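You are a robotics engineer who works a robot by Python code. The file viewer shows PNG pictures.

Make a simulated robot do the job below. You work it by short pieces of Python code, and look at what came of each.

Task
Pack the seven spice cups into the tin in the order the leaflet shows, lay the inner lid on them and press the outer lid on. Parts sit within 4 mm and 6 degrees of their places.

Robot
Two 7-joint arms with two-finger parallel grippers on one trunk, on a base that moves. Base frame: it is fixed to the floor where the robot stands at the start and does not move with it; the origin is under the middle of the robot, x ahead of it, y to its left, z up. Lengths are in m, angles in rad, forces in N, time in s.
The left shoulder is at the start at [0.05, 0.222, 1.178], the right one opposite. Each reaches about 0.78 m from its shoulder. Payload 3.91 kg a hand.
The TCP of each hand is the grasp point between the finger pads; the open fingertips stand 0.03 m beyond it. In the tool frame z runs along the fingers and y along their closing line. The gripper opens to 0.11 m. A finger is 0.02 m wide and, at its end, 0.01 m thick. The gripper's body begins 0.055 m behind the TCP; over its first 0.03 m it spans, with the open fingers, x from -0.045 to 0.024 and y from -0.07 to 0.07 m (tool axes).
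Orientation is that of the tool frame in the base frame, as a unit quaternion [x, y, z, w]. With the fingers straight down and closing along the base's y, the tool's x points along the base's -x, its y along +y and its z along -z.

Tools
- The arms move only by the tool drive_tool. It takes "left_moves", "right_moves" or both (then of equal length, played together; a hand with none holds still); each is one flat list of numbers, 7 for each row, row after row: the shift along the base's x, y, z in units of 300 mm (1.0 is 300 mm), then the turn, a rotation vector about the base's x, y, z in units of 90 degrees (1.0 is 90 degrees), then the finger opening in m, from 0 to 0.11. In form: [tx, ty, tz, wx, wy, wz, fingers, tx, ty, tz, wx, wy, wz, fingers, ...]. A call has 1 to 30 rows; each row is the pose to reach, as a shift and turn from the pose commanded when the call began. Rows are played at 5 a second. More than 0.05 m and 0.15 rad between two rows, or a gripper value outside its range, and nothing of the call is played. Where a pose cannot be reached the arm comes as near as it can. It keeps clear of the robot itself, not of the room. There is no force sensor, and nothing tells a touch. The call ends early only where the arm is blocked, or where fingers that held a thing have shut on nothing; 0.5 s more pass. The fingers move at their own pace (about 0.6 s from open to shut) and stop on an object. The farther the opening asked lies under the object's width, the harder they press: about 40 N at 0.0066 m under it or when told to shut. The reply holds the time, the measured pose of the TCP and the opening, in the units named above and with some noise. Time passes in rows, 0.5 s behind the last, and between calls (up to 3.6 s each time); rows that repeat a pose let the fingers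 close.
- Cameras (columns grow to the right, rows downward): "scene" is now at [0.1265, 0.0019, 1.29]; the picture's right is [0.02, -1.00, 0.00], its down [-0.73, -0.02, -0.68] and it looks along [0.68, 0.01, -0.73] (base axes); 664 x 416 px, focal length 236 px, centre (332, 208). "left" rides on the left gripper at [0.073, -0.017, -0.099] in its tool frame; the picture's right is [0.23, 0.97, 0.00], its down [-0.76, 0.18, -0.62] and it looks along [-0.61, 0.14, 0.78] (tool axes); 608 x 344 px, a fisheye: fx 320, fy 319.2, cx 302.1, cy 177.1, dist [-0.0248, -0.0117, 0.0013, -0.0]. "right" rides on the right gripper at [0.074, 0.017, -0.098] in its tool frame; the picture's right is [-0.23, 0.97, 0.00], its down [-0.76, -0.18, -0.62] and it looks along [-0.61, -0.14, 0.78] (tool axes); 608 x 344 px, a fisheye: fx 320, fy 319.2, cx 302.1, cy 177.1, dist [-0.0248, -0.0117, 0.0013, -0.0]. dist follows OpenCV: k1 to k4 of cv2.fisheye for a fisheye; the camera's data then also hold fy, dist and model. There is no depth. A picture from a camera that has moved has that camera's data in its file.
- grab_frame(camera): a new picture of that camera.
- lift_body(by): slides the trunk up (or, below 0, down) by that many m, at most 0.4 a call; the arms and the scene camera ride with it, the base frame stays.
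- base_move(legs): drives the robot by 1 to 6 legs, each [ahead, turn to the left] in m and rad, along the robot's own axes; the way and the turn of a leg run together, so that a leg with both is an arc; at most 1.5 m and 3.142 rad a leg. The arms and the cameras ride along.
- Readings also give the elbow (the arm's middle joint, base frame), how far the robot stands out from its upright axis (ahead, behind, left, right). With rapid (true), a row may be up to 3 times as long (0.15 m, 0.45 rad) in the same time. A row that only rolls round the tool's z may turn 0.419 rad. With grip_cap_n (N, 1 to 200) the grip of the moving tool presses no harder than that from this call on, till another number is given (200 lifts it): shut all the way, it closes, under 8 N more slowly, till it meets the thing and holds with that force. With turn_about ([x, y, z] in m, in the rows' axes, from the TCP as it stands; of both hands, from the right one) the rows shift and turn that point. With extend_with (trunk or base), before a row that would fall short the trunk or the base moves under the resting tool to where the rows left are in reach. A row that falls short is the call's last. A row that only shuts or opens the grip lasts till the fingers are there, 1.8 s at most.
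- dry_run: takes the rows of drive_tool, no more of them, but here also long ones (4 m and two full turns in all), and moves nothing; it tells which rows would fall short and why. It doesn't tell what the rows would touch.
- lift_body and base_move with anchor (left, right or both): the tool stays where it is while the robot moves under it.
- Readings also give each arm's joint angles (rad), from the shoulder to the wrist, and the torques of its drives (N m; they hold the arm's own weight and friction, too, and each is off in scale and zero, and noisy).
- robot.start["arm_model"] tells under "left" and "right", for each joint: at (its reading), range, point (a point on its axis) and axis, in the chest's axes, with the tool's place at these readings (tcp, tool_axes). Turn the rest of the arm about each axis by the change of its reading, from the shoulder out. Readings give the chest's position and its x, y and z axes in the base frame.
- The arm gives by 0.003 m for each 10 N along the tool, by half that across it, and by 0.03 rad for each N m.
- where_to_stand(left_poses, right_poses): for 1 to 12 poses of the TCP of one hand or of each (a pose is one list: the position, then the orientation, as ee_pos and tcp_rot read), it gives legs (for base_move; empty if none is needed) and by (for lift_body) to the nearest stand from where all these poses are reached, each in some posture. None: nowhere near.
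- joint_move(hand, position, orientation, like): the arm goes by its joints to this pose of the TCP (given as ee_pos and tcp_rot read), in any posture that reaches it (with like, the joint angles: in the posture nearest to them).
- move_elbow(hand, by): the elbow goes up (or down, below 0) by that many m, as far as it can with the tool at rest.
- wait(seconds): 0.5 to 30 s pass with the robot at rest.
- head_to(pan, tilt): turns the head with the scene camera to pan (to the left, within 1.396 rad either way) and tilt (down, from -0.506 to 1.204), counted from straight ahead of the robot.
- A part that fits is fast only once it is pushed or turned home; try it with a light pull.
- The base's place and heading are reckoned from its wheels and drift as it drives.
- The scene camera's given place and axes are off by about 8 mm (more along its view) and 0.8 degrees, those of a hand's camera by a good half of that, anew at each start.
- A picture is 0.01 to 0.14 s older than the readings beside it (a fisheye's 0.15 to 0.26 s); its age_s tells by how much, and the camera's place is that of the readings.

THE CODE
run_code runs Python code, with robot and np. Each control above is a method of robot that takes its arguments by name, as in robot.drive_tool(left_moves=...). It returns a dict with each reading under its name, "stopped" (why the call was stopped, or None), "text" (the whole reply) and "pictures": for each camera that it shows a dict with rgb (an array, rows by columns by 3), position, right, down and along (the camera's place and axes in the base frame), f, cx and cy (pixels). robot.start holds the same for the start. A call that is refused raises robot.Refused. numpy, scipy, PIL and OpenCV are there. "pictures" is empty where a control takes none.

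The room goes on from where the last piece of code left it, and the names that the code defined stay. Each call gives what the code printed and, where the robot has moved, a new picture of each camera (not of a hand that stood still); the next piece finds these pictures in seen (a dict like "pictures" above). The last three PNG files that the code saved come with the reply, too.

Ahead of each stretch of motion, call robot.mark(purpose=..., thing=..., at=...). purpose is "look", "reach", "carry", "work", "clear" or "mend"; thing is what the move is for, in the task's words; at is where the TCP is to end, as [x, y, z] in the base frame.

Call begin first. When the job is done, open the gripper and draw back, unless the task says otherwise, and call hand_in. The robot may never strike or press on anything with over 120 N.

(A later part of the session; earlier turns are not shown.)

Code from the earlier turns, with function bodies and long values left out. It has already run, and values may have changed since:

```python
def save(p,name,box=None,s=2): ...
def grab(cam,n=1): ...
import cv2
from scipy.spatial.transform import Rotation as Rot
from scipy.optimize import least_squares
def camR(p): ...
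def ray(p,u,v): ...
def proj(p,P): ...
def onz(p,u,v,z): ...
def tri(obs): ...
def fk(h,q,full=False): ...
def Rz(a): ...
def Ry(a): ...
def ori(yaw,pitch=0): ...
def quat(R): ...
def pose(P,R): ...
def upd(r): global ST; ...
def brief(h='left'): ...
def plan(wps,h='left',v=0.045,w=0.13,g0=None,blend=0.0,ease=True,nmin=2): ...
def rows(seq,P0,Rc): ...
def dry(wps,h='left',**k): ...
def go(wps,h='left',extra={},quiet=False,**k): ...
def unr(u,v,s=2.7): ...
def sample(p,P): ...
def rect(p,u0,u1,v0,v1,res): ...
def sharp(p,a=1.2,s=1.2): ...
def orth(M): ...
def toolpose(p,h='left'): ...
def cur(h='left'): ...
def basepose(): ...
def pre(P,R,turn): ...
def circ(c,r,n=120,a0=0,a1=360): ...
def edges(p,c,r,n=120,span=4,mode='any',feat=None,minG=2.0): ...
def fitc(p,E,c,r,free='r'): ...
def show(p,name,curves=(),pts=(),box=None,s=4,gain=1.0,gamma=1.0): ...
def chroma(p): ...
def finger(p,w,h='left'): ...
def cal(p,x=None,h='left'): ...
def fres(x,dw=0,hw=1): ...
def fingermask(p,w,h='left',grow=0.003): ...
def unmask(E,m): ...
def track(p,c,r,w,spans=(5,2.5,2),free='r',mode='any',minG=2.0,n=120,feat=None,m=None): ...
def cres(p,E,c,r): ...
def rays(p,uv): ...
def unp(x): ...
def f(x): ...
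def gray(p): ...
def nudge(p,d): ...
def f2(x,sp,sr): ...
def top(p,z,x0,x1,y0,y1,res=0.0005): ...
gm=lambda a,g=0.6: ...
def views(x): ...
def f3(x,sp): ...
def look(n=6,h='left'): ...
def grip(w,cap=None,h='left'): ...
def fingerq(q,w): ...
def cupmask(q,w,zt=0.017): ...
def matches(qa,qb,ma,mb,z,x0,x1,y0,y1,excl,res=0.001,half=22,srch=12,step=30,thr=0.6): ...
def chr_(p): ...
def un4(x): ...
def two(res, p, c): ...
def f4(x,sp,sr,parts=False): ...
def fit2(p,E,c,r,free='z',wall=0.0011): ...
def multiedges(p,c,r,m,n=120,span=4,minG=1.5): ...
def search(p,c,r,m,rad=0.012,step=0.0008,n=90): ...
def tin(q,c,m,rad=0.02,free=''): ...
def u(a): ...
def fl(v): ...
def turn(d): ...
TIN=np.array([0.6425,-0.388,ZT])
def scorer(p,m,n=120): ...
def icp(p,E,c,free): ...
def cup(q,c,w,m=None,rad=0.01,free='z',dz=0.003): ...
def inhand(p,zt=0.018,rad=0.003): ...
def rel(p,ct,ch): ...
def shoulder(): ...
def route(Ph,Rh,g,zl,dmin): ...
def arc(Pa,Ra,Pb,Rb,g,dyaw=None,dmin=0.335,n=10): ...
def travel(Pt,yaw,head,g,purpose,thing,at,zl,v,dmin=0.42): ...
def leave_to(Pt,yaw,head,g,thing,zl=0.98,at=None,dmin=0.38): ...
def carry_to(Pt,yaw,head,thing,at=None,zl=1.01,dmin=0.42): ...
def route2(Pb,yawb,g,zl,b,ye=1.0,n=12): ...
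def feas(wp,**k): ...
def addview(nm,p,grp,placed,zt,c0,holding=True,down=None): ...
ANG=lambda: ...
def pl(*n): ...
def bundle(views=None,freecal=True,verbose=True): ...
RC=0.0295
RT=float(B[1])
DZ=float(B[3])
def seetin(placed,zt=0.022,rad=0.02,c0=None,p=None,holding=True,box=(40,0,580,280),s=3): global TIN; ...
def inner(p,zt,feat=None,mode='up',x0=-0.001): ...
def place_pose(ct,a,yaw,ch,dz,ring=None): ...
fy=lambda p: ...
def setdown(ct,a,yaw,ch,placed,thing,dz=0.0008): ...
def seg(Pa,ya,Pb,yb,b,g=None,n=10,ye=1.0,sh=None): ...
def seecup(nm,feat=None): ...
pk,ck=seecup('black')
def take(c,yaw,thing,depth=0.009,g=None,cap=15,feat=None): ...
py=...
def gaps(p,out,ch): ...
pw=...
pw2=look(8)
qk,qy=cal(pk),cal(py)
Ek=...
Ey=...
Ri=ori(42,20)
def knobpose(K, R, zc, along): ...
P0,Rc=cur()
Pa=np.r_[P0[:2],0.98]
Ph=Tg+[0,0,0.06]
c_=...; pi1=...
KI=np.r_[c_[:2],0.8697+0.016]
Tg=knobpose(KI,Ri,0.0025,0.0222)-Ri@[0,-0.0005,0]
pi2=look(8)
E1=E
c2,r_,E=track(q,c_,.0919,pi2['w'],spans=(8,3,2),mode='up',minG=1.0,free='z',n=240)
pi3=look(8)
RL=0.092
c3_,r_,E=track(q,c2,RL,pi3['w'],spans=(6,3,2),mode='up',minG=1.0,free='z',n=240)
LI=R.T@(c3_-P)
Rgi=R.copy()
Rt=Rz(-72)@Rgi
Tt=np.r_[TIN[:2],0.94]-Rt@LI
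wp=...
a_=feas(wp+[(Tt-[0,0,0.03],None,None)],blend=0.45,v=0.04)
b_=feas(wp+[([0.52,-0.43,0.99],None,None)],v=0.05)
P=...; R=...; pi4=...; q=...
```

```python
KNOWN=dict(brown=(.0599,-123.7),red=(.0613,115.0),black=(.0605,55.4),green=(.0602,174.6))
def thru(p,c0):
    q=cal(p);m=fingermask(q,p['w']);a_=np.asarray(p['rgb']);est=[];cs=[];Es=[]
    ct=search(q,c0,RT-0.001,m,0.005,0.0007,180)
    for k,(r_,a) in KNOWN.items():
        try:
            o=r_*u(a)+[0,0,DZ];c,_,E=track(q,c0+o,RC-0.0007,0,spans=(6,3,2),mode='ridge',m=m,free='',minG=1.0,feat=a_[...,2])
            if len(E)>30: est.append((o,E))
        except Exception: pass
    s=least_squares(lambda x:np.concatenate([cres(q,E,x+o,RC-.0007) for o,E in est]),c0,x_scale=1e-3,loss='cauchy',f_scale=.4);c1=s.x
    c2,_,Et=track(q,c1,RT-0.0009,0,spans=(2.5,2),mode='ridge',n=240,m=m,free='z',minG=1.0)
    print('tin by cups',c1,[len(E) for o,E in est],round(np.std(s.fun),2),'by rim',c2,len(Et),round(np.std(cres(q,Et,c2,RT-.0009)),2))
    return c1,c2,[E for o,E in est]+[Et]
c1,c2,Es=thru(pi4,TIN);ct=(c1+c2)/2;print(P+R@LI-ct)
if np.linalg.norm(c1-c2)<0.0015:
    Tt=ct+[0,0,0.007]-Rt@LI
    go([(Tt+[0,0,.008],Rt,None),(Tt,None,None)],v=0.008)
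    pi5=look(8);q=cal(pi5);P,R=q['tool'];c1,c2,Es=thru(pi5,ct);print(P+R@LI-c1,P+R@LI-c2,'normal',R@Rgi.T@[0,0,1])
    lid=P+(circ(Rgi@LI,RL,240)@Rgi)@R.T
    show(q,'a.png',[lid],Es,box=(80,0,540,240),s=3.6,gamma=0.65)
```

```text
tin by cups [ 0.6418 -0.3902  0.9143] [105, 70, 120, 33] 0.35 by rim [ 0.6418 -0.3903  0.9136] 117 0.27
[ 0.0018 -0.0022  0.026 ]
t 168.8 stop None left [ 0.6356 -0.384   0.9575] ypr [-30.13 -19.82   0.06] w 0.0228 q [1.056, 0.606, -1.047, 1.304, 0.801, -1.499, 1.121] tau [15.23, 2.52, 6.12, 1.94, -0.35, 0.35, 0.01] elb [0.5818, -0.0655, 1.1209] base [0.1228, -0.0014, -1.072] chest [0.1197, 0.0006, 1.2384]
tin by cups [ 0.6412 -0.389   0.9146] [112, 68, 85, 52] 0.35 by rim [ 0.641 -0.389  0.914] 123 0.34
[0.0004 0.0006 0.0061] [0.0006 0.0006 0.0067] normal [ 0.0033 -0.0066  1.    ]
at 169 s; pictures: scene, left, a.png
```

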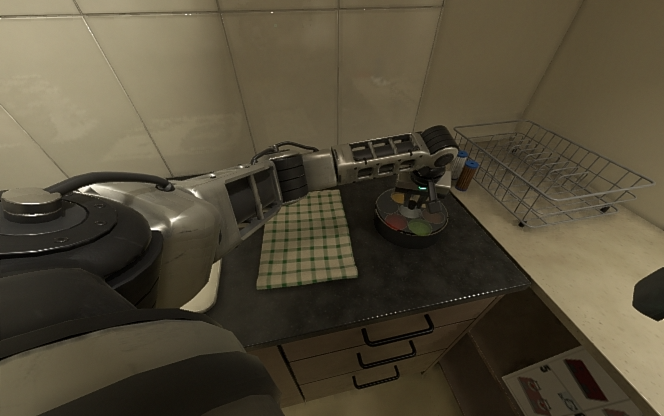

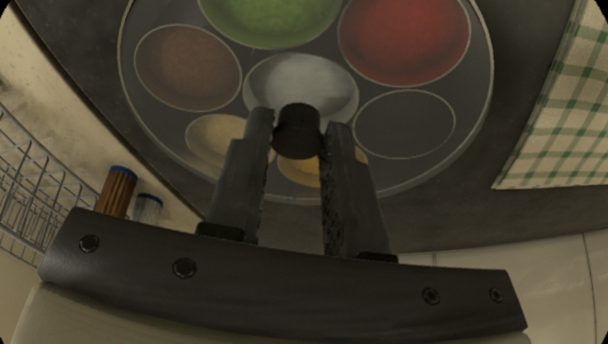

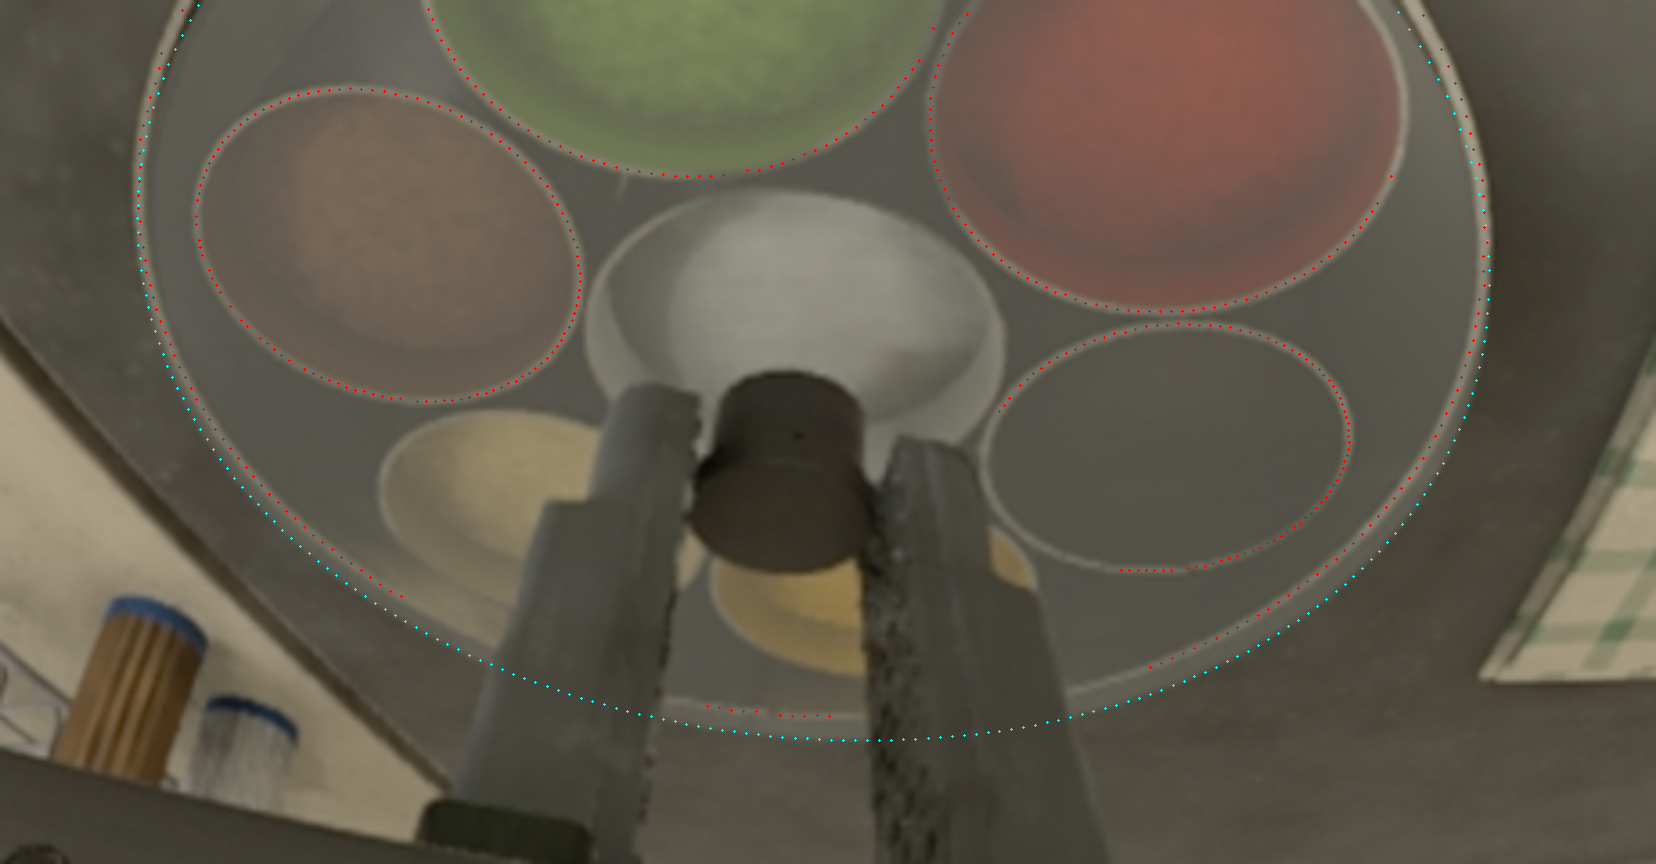

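```python
P,R=cur();sh=np.array([-0.0004,-0.0006,0])
robot.mark(purpose="carry",thing="inner lid",at=fl(P+sh-[0,0,0.0115]))
go([(P+sh-[0,0,0.002],None,None),(P+sh-[0,0,0.0115],None,None)],v=0.004)
pi6=look(8);brief();q=cal(pi6);P,R=q['tool'];c1,c2,Es=thru(pi6,c1);d=P+R@LI-(c1+c2)/2;print(d)
lid=P+(circ(Rgi@LI,RL,240)@Rgi)@R.T;kn_=P+(np.r_[circ(Rgi@LI,.0095,40),circ(Rgi@LI+[0,0,.016],.0117,40)]@Rgi)@R.T
show(q,'a.png',[lid,kn_],[],box=(80,0,540,240),s=3.6,gamma=0.65)
```

```text
t 170.4 stop None left [ 0.6348 -0.3873  0.945 ] ypr [-30.11 -19.76   0.02] w 0.0228 q [1.04, 0.597, -1.051, 1.283, 0.789, -1.473, 1.119] tau [14.68, 2.45, 5.71, 2.23, -0.2, 0.26, 0.02] elb [0.5808, -0.0643, 1.1184] base [0.1228, -0.0014, -1.072] chest [0.1197, 0.0007, 1.2384]
t 170.9 stop None left [ 0.6349 -0.3871  0.945 ] ypr [-30.1  -19.74   0.03] w 0.0228 q [1.04, 0.597, -1.051, 1.283, 0.789, -1.473, 1.119] tau [15.04, 2.55, 5.69, 1.8, -0.24, 0.15, -0.03] elb [0.5808, -0.0643, 1.1184] base [0.1228, -0.0014, -1.072] chest [0.1197, 0.0007, 1.2384]
tin by cups [ 0.6412 -0.3906  0.9143] [109, 95, 84, 63] 0.42 by rim [ 0.6413 -0.3906  0.9136] 112 0.35
[-0.     -0.0006 -0.0042]
at 171 s; pictures: scene, left, a.png
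```

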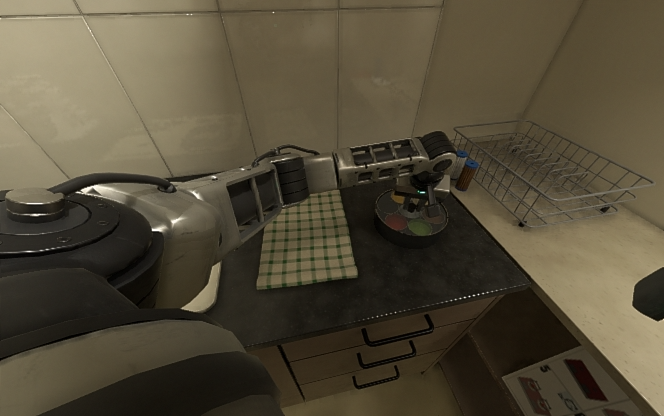

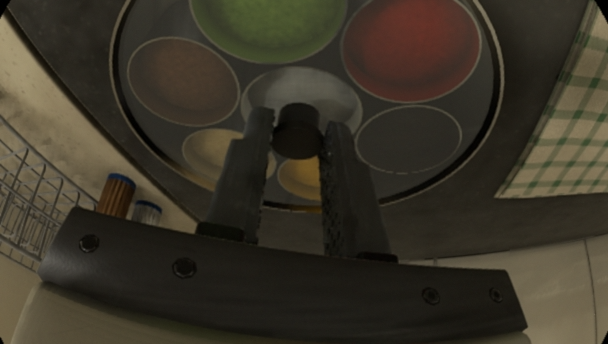

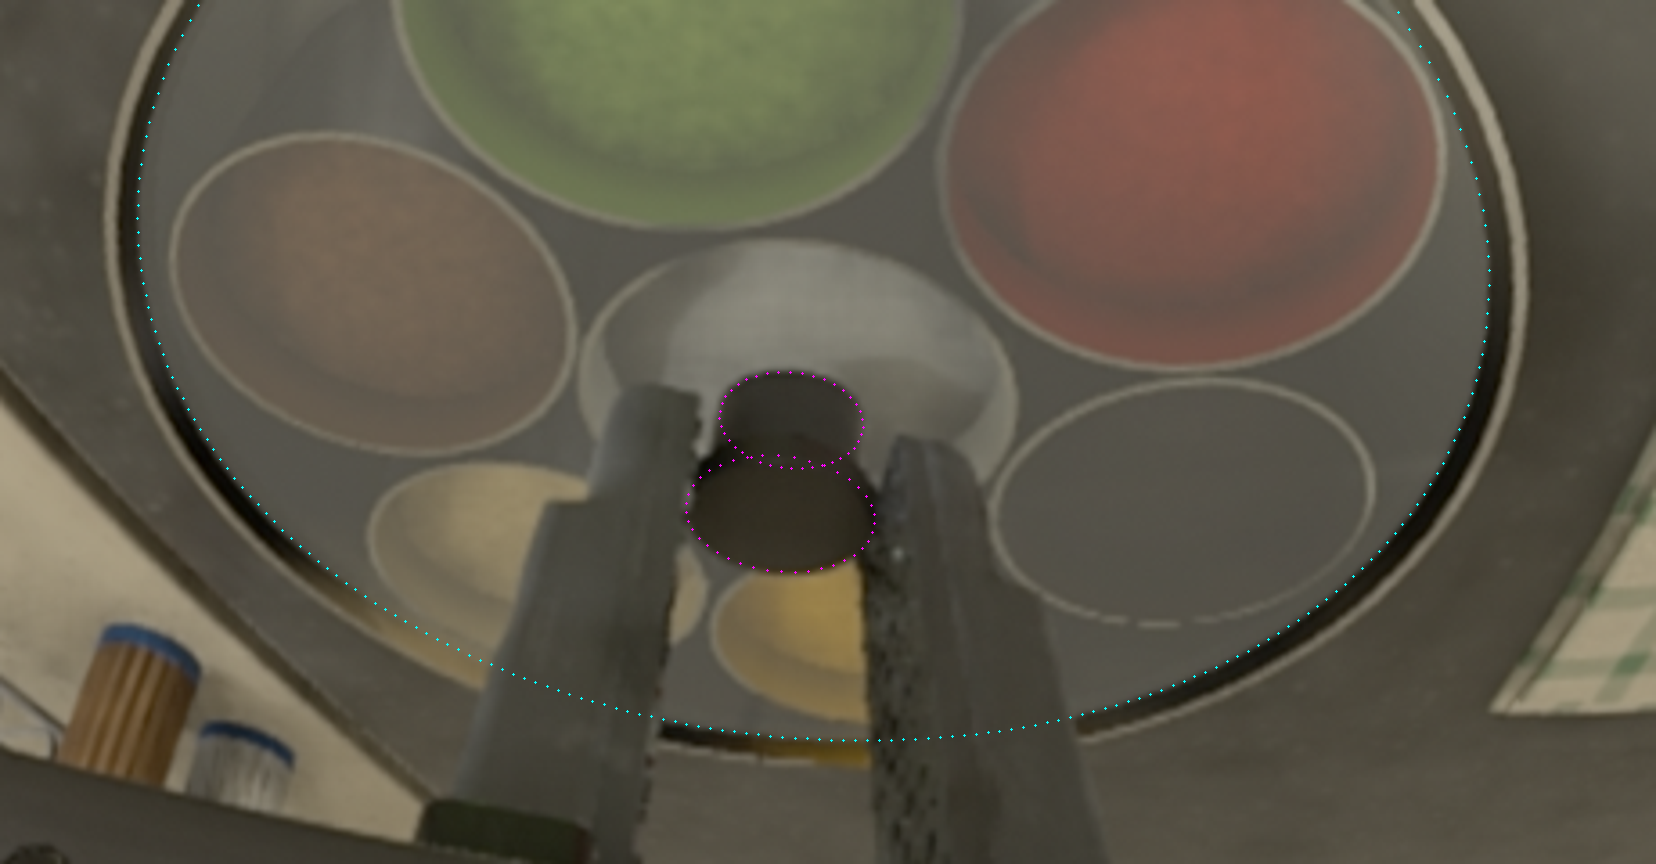

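```python
robot.mark(purpose="clear",thing="inner lid",at=fl(cur()[0]+[0,0,0.04]));grip(0.044)
pi7=look(8);q=cal(pi7);P,R=q['tool'];c1,c2,Es=thru(pi7,c1)
cl_,r_,E=track(q,c1+[0,0,-.005],RL,pi7['w'],spans=(3,2),mode='down',minG=1.0,free='z',n=240)
def fit5(q,E,c,r,n0=(0,0),sn=0.2):
    D=rays(q,E);o=q['position']
    def f(x):
        n=np.r_[x[3:5],1];n/=np.linalg.norm(n);t=((x[:3]-o)@n)/(D@n);return np.r_[(np.linalg.norm(o+D*t[:,None]-x[:3],axis=1)-r)/t*q['f'],(x[3:5]-n0)/sn]
    s=least_squares(f,np.r_[c,n0],x_scale=1e-3,loss='cauchy',f_scale=.5);return s.x,np.std(s.fun)
print('lid - tin',cl_-(c1+c2)/2,len(E),fit5(q,E,cl_,RL))
show(q,'b.png',[circ(cl_,RL,240)],[E],box=(80,0,540,240),s=3,gamma=0.65)
KO=np.array([0.783,0.242,0.918]);P0,Rc=cur()
if np.linalg.norm((cl_-c1)[:2])<0.002 and (cl_-c1)[2]<-0.0035:
    Ph=np.r_[KO[:2]-0.025*u(0)[:2],0.995]
    wp=[(P0+[0,0,0.03],None,0.046),(Ph,ori(0),0.048)];a_=feas(wp,blend=0.45);print(a_)
    if a_=='ok':
        robot.mark(purpose="reach",thing="outer lid",at=[0.783,0.242,0.929])
        go(wp,blend=0.45);po1=look(8);q=cal(po1)
        show(q,'a.png',[circ(KO,.015,40),circ(KO-[0,0,.022],.0725,200),circ(KO-[0,0,.0505],.0993,200)],s=2.7)
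```

```text
t 171.5 stop None left [ 0.6351 -0.387   0.9451] ypr [-30.08 -19.75   0.02] w 0.0441 q [1.04, 0.597, -1.051, 1.283, 0.789, -1.473, 1.119] tau [14.97, 1.61, 5.28, 1.6, -0.19, 0.16, -0.02] elb [0.5808, -0.0643, 1.1184] base [0.1228, -0.0014, -1.072] chest [0.1196, 0.0007, 1.2384]
tin by cups [ 0.641  -0.3908  0.9143] [88, 95, 70, 60] 0.41 by rim [ 0.641  -0.3908  0.9136] 101 0.34
lid - tin [ 0.     -0.0004 -0.0045] 125 (array([ 0.6414, -0.3912,  0.9096,  0.0053,  0.0002]), np.float64(0.2110486290097923))
ok
t 175.9 stop None left [0.7593 0.2441 0.9963] ypr [-0.35 -0.06 -0.32] w 0.0468 q [0.829, 2.154, -1.616, 1.47, 2.122, -0.981, 0.208] tau [-0.52, 9.48, 4.79, -3.46, -0.01, 0.02, 0.05] elb [0.5196, 0.2792, 1.3386] base [0.1228, -0.0014, -1.072] chest [0.1196, 0.0008, 1.2384]
at 176 s; pictures: scene, left, b.png, a.png
```

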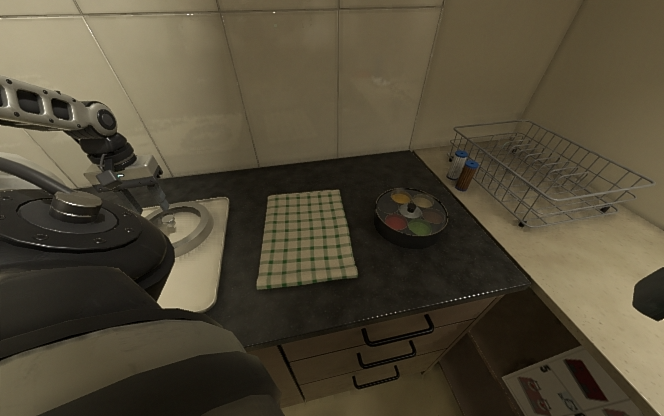

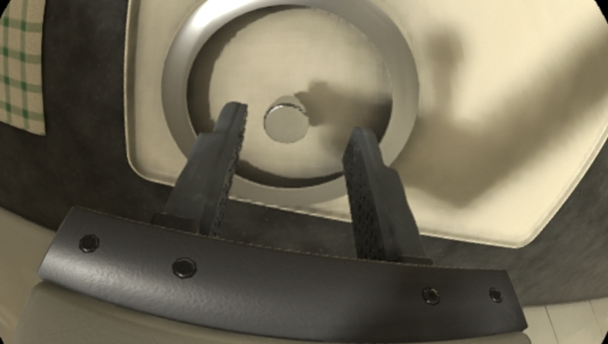

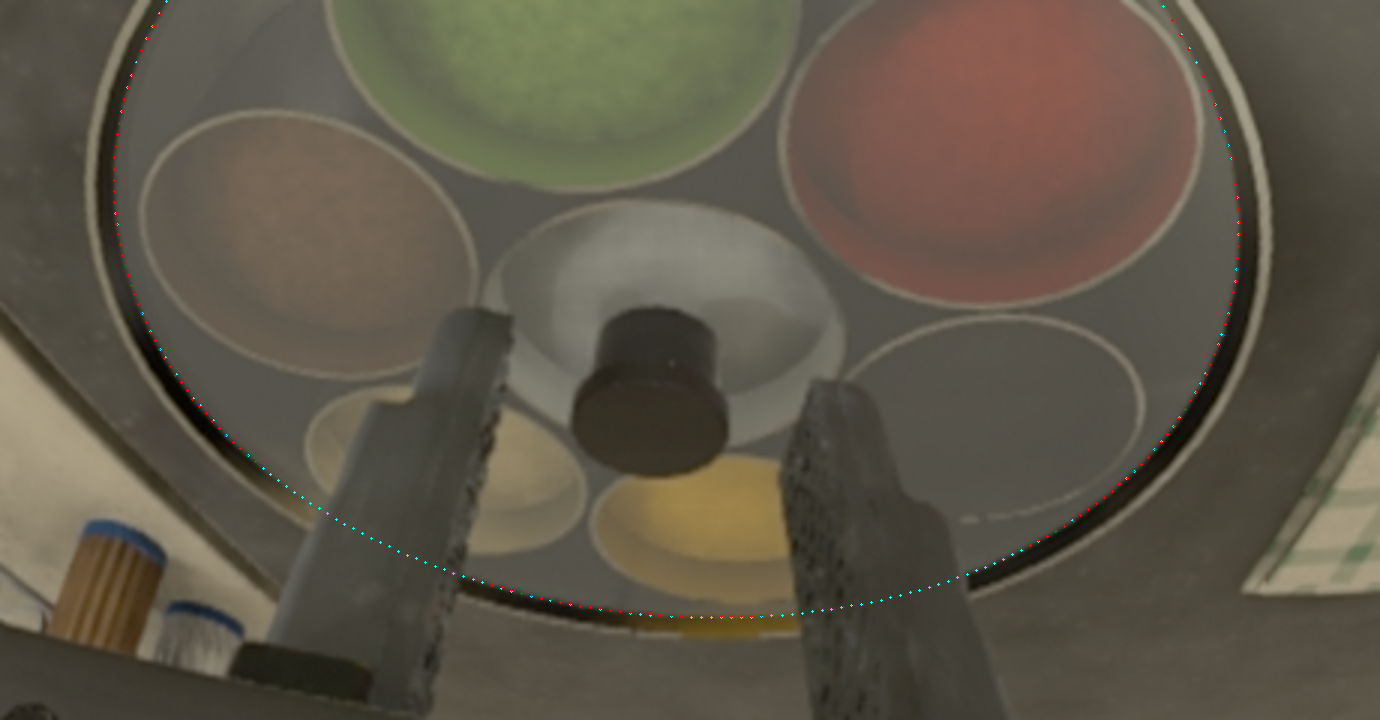

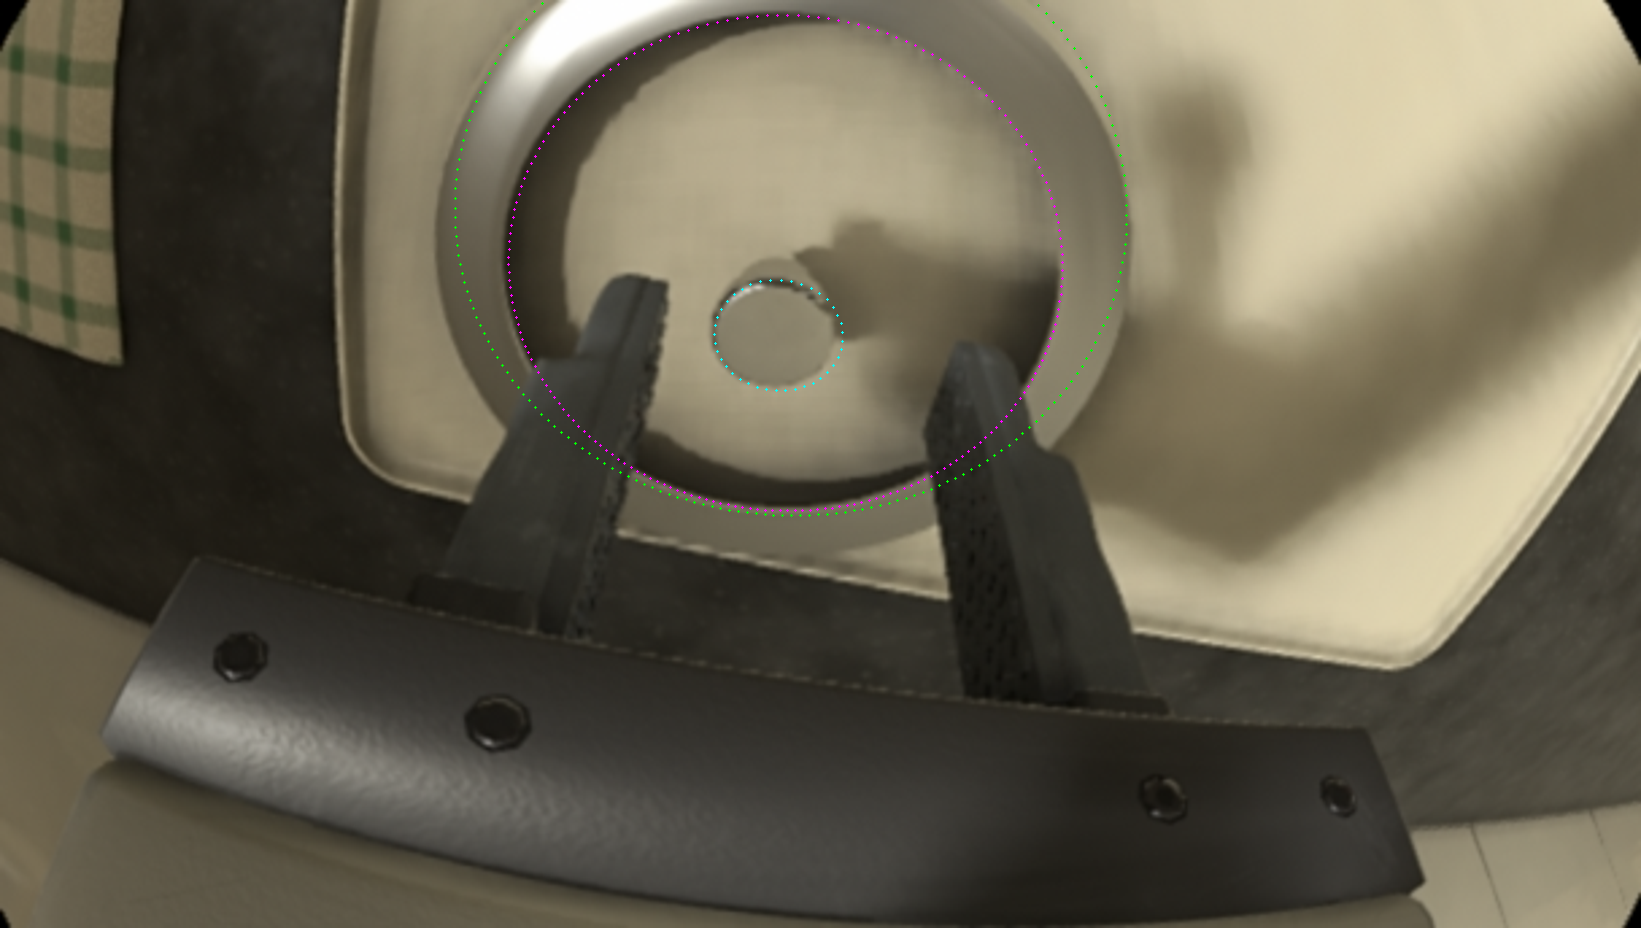

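```python
VO=[]
for p,w in((po1,po1['w']),(pw,.072),(pk,.072),(py,.072),(pw2,.072)):
    q=cal(p);m=fingermask(q,w);c,r_,E=track(q,[.7825,.2415,.8955],.073,w,spans=(5,3,2),mode='any',free='',n=180,m=m,minG=3);VO.append((q,E));print(c,len(E),round(np.std(cres(q,E,c,r_)),2))
def f(x): return np.r_[np.concatenate([cres(q,E,x[:3]+x[4+3*i:7+3*i],x[3]) for i,(q,E) in enumerate(VO)]),(x[4:].reshape(-1,3)/[.0012,.0012,.0007]).ravel()]
s=least_squares(f,np.r_[.7825,.2415,.8955,.073,np.zeros(15)],x_scale=1e-3,loss='soft_l1');print(s.x[:4],s.x[4:].reshape(-1,3))
CW=s.x[:3]+s.x[4:7];RW=float(s.x[3]);print(CW)
# stem base and cap from the two side views
sk=np.array([(588,750),(605,712),(640,690),(675,685),(695,700)])/6+(400,70);sy=np.array([(150,655),(170,648),(200,670),(222,705),(225,735)])/6+(0,35)
ck_,cy_=s.x[:3]+s.x[10:13],s.x[:3]+s.x[13:16]
for nm,A_,B_,z0,r0_ in(('stem',sk,sy,0.0,.012),('cap',np.array(Ek['cap'])/6+(400,70),np.array(Ey['cap'])/6+(0,35),.022,.015),('bot',np.array(Ek['bot'])/6+(400,70),np.array(Ey['bot'])/6+(0,35),-.027,.099),('sh',np.array(Ek['sh'])/6+(400,70),np.array(Ey['sh'])/6+(0,35),0,.094)):
    s_=least_squares(lambda x:np.r_[cres(qk,A_,ck_+[0,0,x[0]],x[1]),cres(qy,B_,cy_+[0,0,x[0]],x[1])],[z0,r0_],x_scale=1e-3);print(nm,s_.x,round(np.std(s_.fun),2))
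q=cal(po1);show(q,'a.png',[circ(CW,RW,200),circ(CW+[0,0,.0225],.015,40),circ(CW,.012,40)],[VO[0][1]],box=(150,0,440,215),s=5.5)
```

```text
[0.7828 0.2408 0.8955] 110 0.41
[0.7815 0.2404 0.8955] 63 0.34
[0.7835 0.2419 0.8955] 104 0.32
[0.7821 0.2415 0.8955] 99 0.42
[0.782  0.241  0.8955] 40 0.31
[0.7827 0.2412 0.895  0.0729] [[ 0.0001 -0.0004  0.0002]
 [-0.0011 -0.0006  0.0001]
 [ 0.0017  0.0009  0.    ]
 [-0.     -0.0001 -0.0002]
 [-0.0002  0.0003 -0.0001]]
[0.7828 0.2408 0.8952]
stem [0.0009 0.0104] 0.5
cap [0.0231 0.015 ] 0.93
bot [-0.0247  0.0994] 0.62
sh [-0.0001  0.094 ] 1.06
at 176 s; pictures: a.png
```

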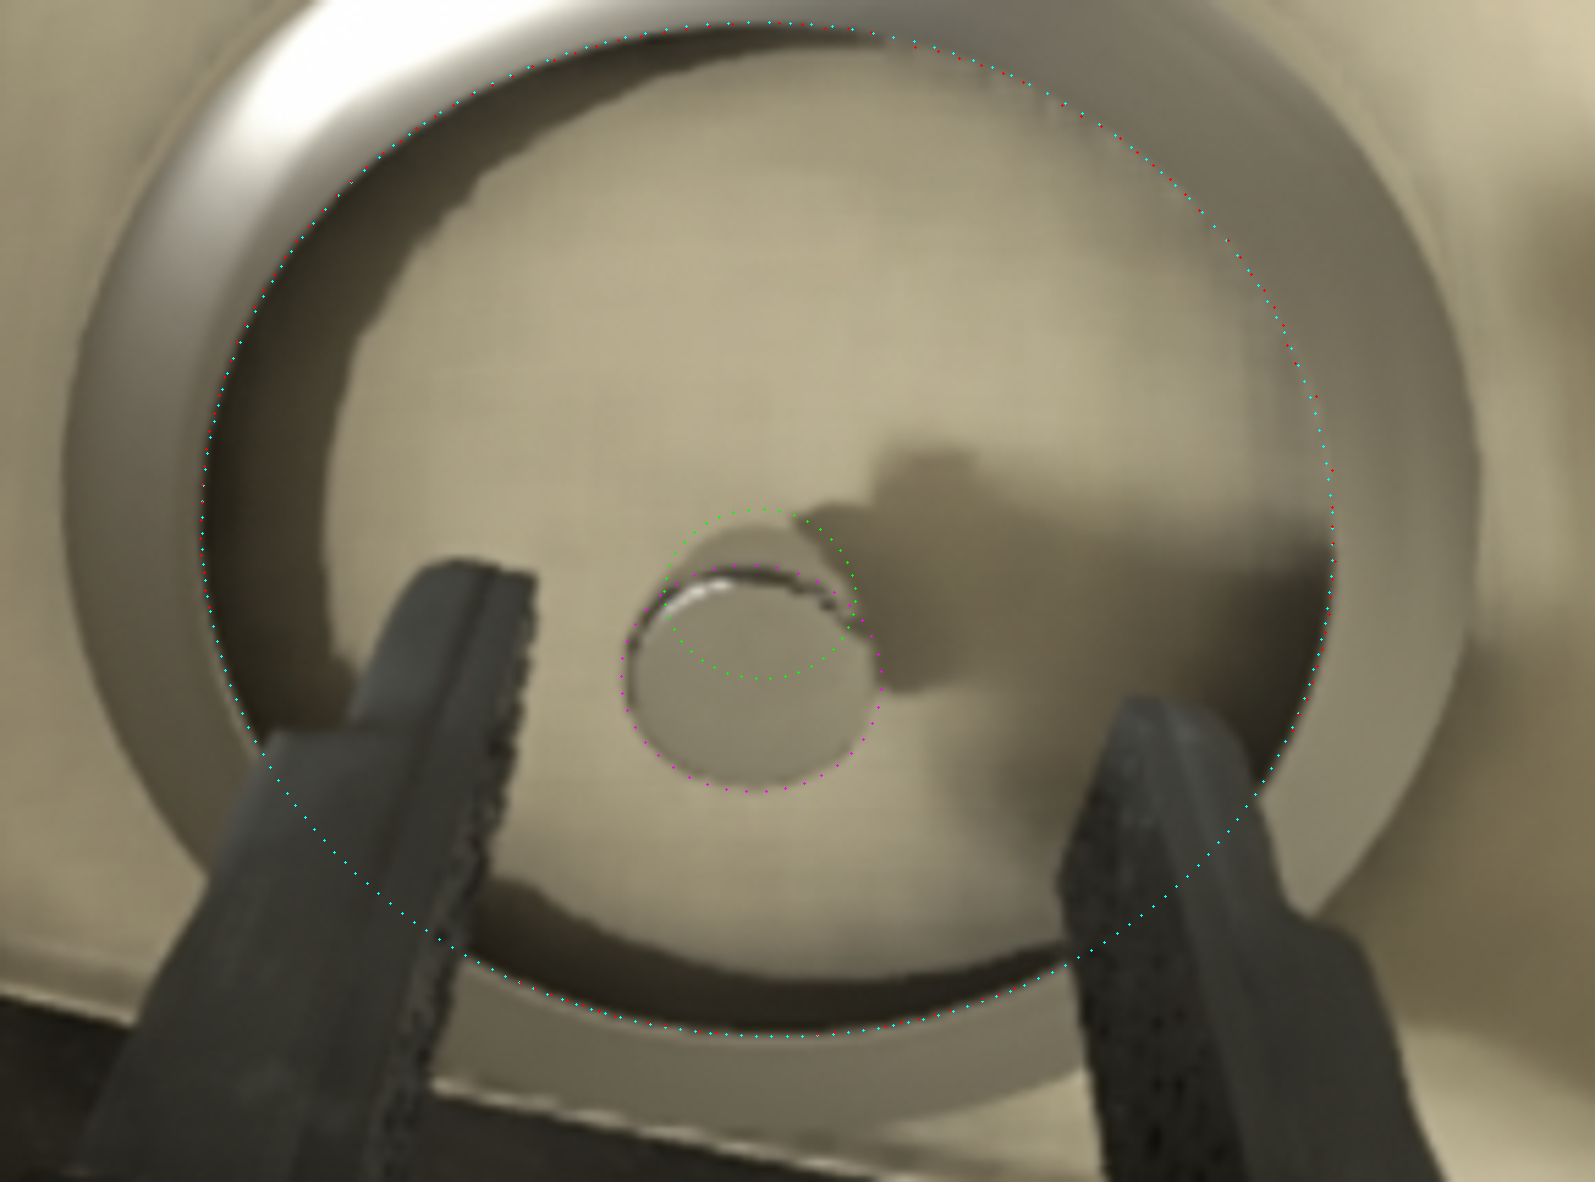

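```python
Ro=ori(0);Tg=np.r_[CW[:2],0.9297]-Ro@[-0.0003,-0.0005,0]
robot.mark(purpose="reach",thing="outer lid",at=fl(Tg))
go([(Tg+[0,0,.032],Ro,None),(Tg,None,None)],v=0.018,blend=0.4)
def window(p,c0,feat=None):
    q=cal(p);c,r_,E=track(q,c0,RW,p['w'],spans=(7,3,2),mode='any',free='z',n=180,minG=2.5);return c,E,round(float(np.std(cres(q,E,c,RW))),2)
po2=look(8);q=cal(po2);P,R=q['tool'];c,E,e=window(po2,CW);lo=R.T@(c-P);print(c,len(E),e,lo)
if abs(lo[0])<0.002 and abs(lo[1]+.0005)<0.002:
    grip(0.0,40)
    po3=look(8);q=cal(po3);P,R=q['tool'];c,E,e=window(po3,c);LO=R.T@(c-P);Rgo=R.copy();print(c,len(E),e,LO,fit5(q,E,c,RW));brief()
show(q,'a.png',[circ(c,RW,200),circ(c+[0,0,.0225],.015,40),circ(c+[0,0,.001],.0104,40)],[E],s=2.7)
```

```text
t 177.9 stop None left [0.7819 0.242  0.9287] ypr [ 0.23 -0.01  0.28] w 0.0468 q [0.873, 1.955, -1.768, 1.297, 2.161, -0.873, 0.178] tau [1.12, 10.28, 3.97, -3.18, 0.0, 0.15, 0.04] elb [0.5529, 0.2634, 1.291] base [0.1228, -0.0014, -1.072] chest [0.1197, 0.0008, 1.2384]
[0.7832 0.2419 0.8943] 86 0.27 [-0.0013 -0.0001  0.0348]
t 179.4 stop None left [0.7815 0.2417 0.929 ] ypr [ 0.25 -0.    0.37] w 0.0287 q [0.871, 1.957, -1.766, 1.299, 2.159, -0.873, 0.182] tau [1.05, 9.99, 3.81, -3.78, -0.01, 0.15, -0.02] elb [0.552, 0.2582, 1.296] base [0.1228, -0.0014, -1.072] chest [0.1195, 0.0006, 1.2384]
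[0.783  0.2416 0.8952] 84 0.24 [-0.0014 -0.0009  0.0347] (array([ 0.7831,  0.2415,  0.8954,  0.0039, -0.0047]), np.float64(0.19829316007052905))
t 179.9 stop None left [0.7815 0.2423 0.9299] ypr [ 0.27 -0.14  0.42] w 0.0287 q [0.871, 1.957, -1.766, 1.299, 2.159, -0.873, 0.182] tau [0.61, 10.03, 4.14, -3.41, -0.04, 0.15, 0.03] elb [0.552, 0.2582, 1.296] base [0.1228, -0.0014, -1.072] chest [0.1196, 0.0007, 1.2384]
at 180 s; pictures: scene, left, a.png
```

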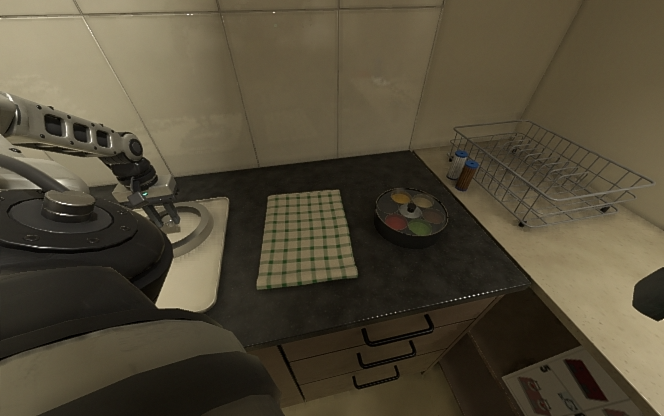

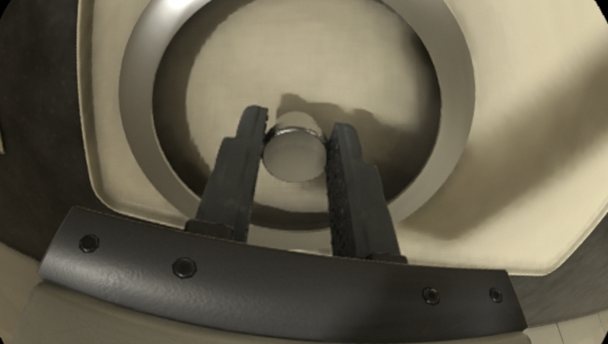

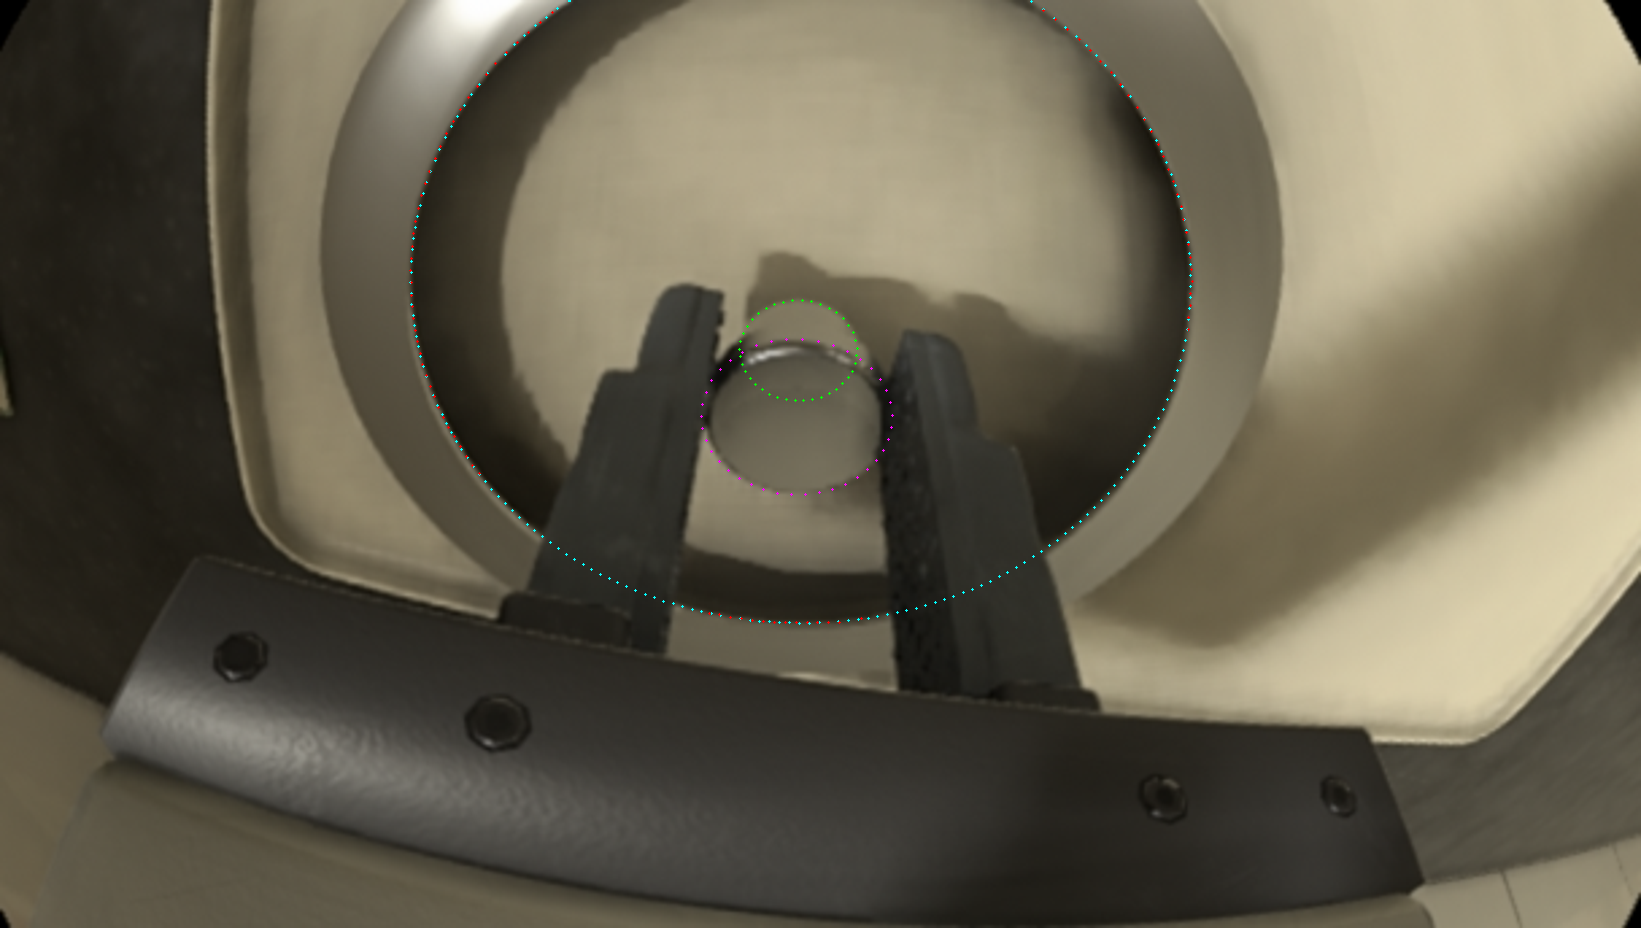

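```python
Rt=ori(-34);TIN=np.array([0.643,-0.3897,0.9143]);P,R=cur()
Tt=np.r_[TIN[:2],0.968]-Rt@LO
wp=[(P+[0,0,0.03],None,None),(np.r_[P[:2],1.005],None,None),(Tt,Rt,None)]
a_=feas(wp+[(Tt-[0,0,0.06],None,None)],blend=0.5,v=0.04);b_=feas(wp+[([0.52,-0.43,0.99],None,None)],v=0.045);print(Tt,a_,b_)
if a_=='ok'==b_:
    robot.mark(purpose="carry",thing="outer lid",at=fl(Tt-[0,0,0.03]))
    go(wp,blend=0.5,v=0.04)
    po4=look(10);q=cal(po4);P,R=q['tool'];brief()
    cs=[P+(circ(LO,RW,200))@R.T]+[circ(TIN+r_*u(a)+[0,0,DZ],RC-.0007,60) for r_,a in KNOWN.values()]+[circ(TIN,RT,200)]
    show(q,'a.png',cs,box=(100,0,500,260),s=4,gamma=0.6)
```

```text
[ 0.6423 -0.3882  1.0027] ok ok
t 184.4 stop None left [ 0.6442 -0.389   1.0013] ypr [-33.88  -0.12  -0.36] w 0.0287 q [1.239, 0.475, -0.97, 0.895, 1.065, -1.707, 0.78] tau [16.89, 1.69, 5.05, 2.33, 0.13, 0.15, 0.05] elb [0.5705, -0.1105, 1.1589] base [0.1228, -0.0013, -1.072] chest [0.1198, 0.0007, 1.2385]
t 184.9 stop None left [ 0.644  -0.3887  1.0012] ypr [-33.84  -0.11  -0.41] w 0.0287 q [1.239, 0.476, -0.97, 0.897, 1.065, -1.707, 0.782] tau [16.94, 1.67, 4.89, 2.34, 0.12, 0.04, -0.02] elb [0.5694, -0.1116, 1.1579] base [0.1228, -0.0014, -1.072] chest [0.1198, 0.0007, 1.2385]
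at 185 s; pictures: scene, left, a.png
```

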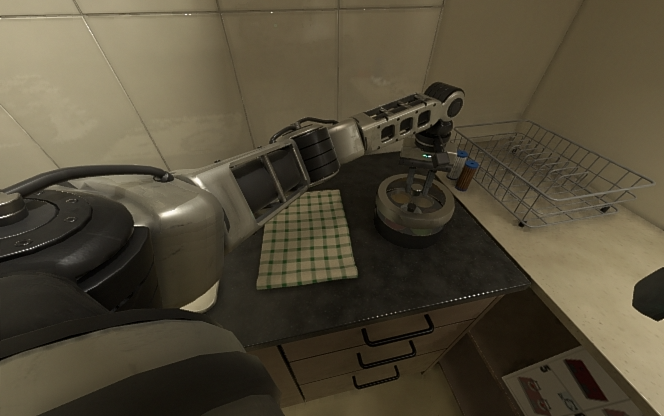

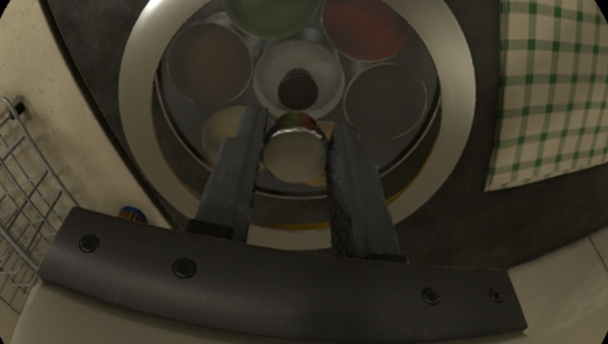

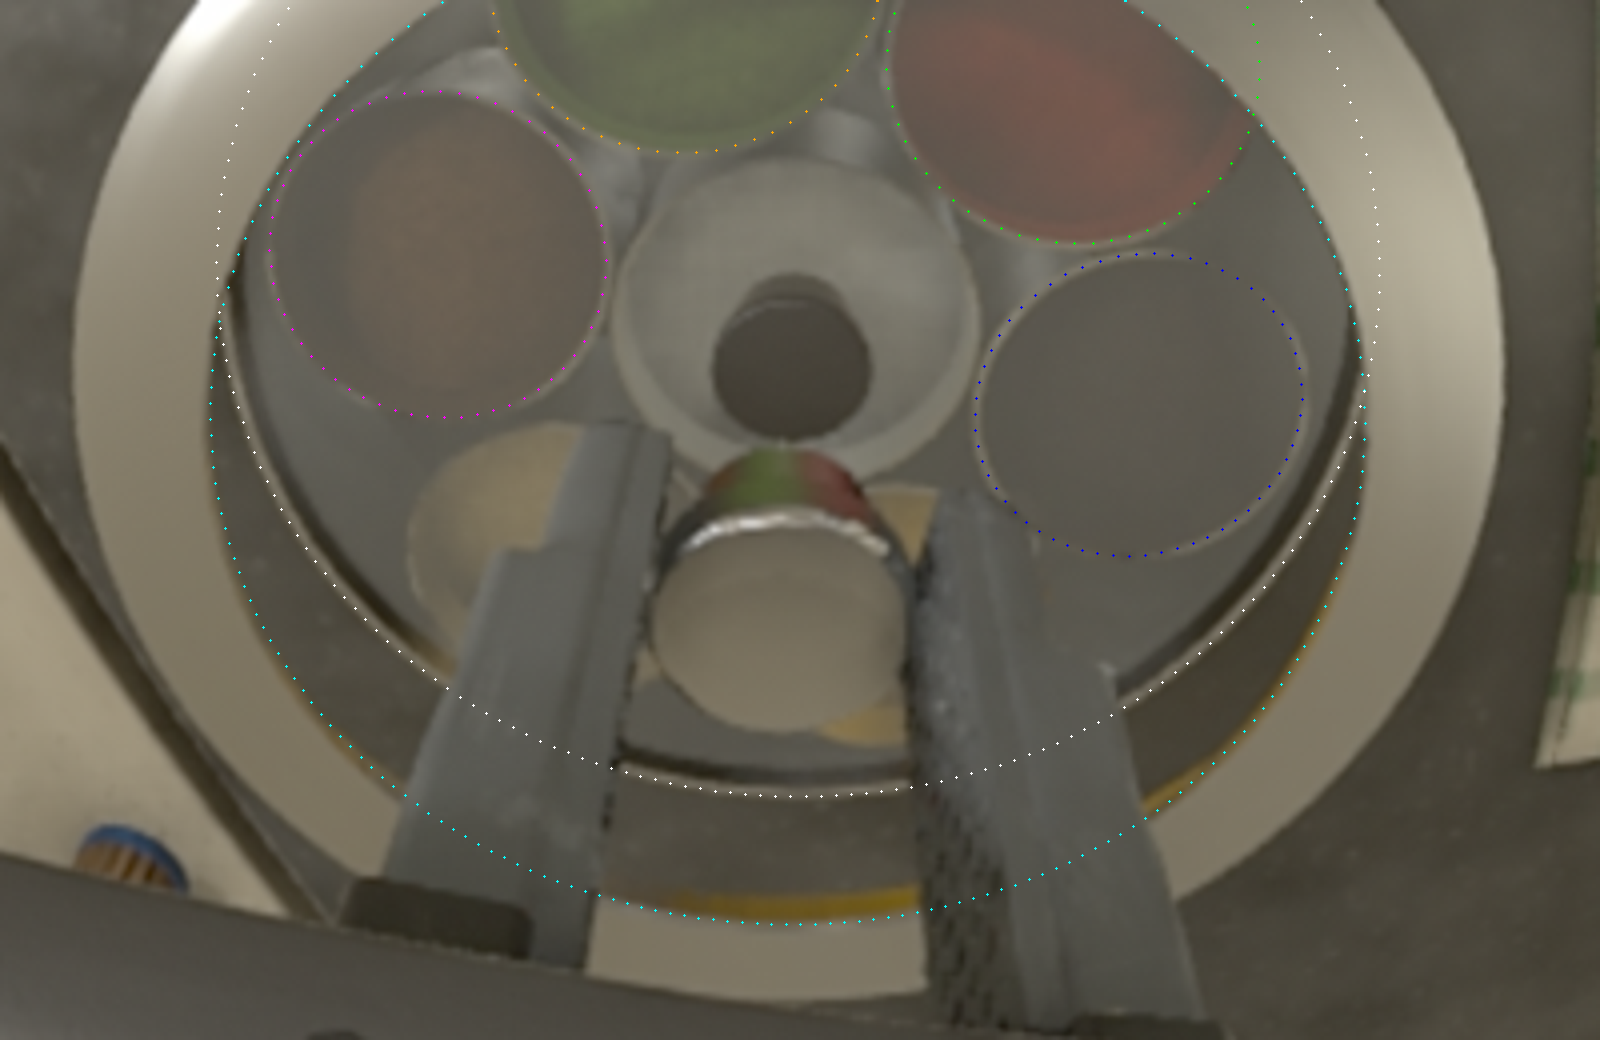

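```python
def thru2(p,c0,lo=None):
    lo=LO if lo is None else lo
    q=cal(p);P,R=q['tool'];m=np.ones((344,608),np.uint8);cv2.fillPoly(m,[proj(q,P+circ(lo,RW-0.004,200)@R.T).astype(np.int32)],0);m|=fingermask(q,p['w'])
    a_=np.asarray(p['rgb']);est=[]
    for it in range(2):
        est=[]
        for k,(r_,a) in KNOWN.items():
            o=r_*u(a)+[0,0,DZ];E=unmask(edges(q,c0+o,RC-0.0007,span=4 if it==0 else 2,mode='ridge',minG=0.8,feat=a_[...,2]),m)
            if len(E)>10: est.append((o,E))
        s=least_squares(lambda x:np.concatenate([cres(q,E,x+o,RC-.0007) for o,E in est]),c0,x_scale=1e-3,loss='cauchy',f_scale=.4);c0=s.x
    d=P+R@lo-c0
    print('tin',c0,[len(E) for o,E in est],round(float(np.median(abs(s.fun))),2),'lid-tin',d,'tilt deg',np.round(np.degrees((R@Rgo.T@[0,0,1])[:2]),2))
    show(q,'a.png',[P+circ(lo,RW,200)@R.T,P+circ(lo-[0,0,.0225],.015,40)@R.T],[E for o,E in est],box=(100,0,500,260),s=4,gamma=0.6)
    return c0,d
ct,d=thru2(po4,TIN)
Rt=Rot.from_rotvec(0.5*Rot.from_matrix(Rz(-34.27)@Rgo@ori(-34).T).as_rotvec()).as_matrix()@ori(-34)
Tt=ct+[0,0,0.0335]-Rt@LO
go([(Tt+[0,0,.008],Rt,None),(Tt,None,None)],v=0.008)
po5=look(10);ct,d=thru2(po5,ct);brief()
```

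```text
tin [ 0.6432 -0.3895  0.915 ] [84, 50, 88, 48] 0.36 lid-tin [ 0.0015 -0.001   0.0515] tilt deg [0.49 0.67]
t 186.1 stop None left [ 0.6422 -0.3889  0.9825] ypr [-34.39   0.28   0.61] w 0.0287 q [1.218, 0.459, -0.981, 0.869, 1.051, -1.682, 0.766] tau [17.59, 1.42, 4.57, 2.01, -0.01, -0.03, -0.04] elb [0.5652, -0.1139, 1.1527] base [0.1228, -0.0013, -1.072] chest [0.1199, 0.0007, 1.2385]
tin [ 0.6443 -0.3901  0.9113] [67, 59, 67, 55] 0.41 lid-tin [-0.0012  0.0001  0.0368] tilt deg [ 0.3  -0.23]
t 186.6 stop None left [ 0.6425 -0.3887  0.9827] ypr [-34.22   0.24   0.44] w 0.0287 q [1.216, 0.461, -0.977, 0.873, 1.051, -1.682, 0.77] tau [17.03, 1.78, 4.55, 2.29, 0.1, 0.04, 0.01] elb [0.5661, -0.1132, 1.1525] base [0.1228, -0.0014, -1.072] chest [0.1198, 0.0006, 1.2385]
at 187 s; pictures: scene, left, a.png
```

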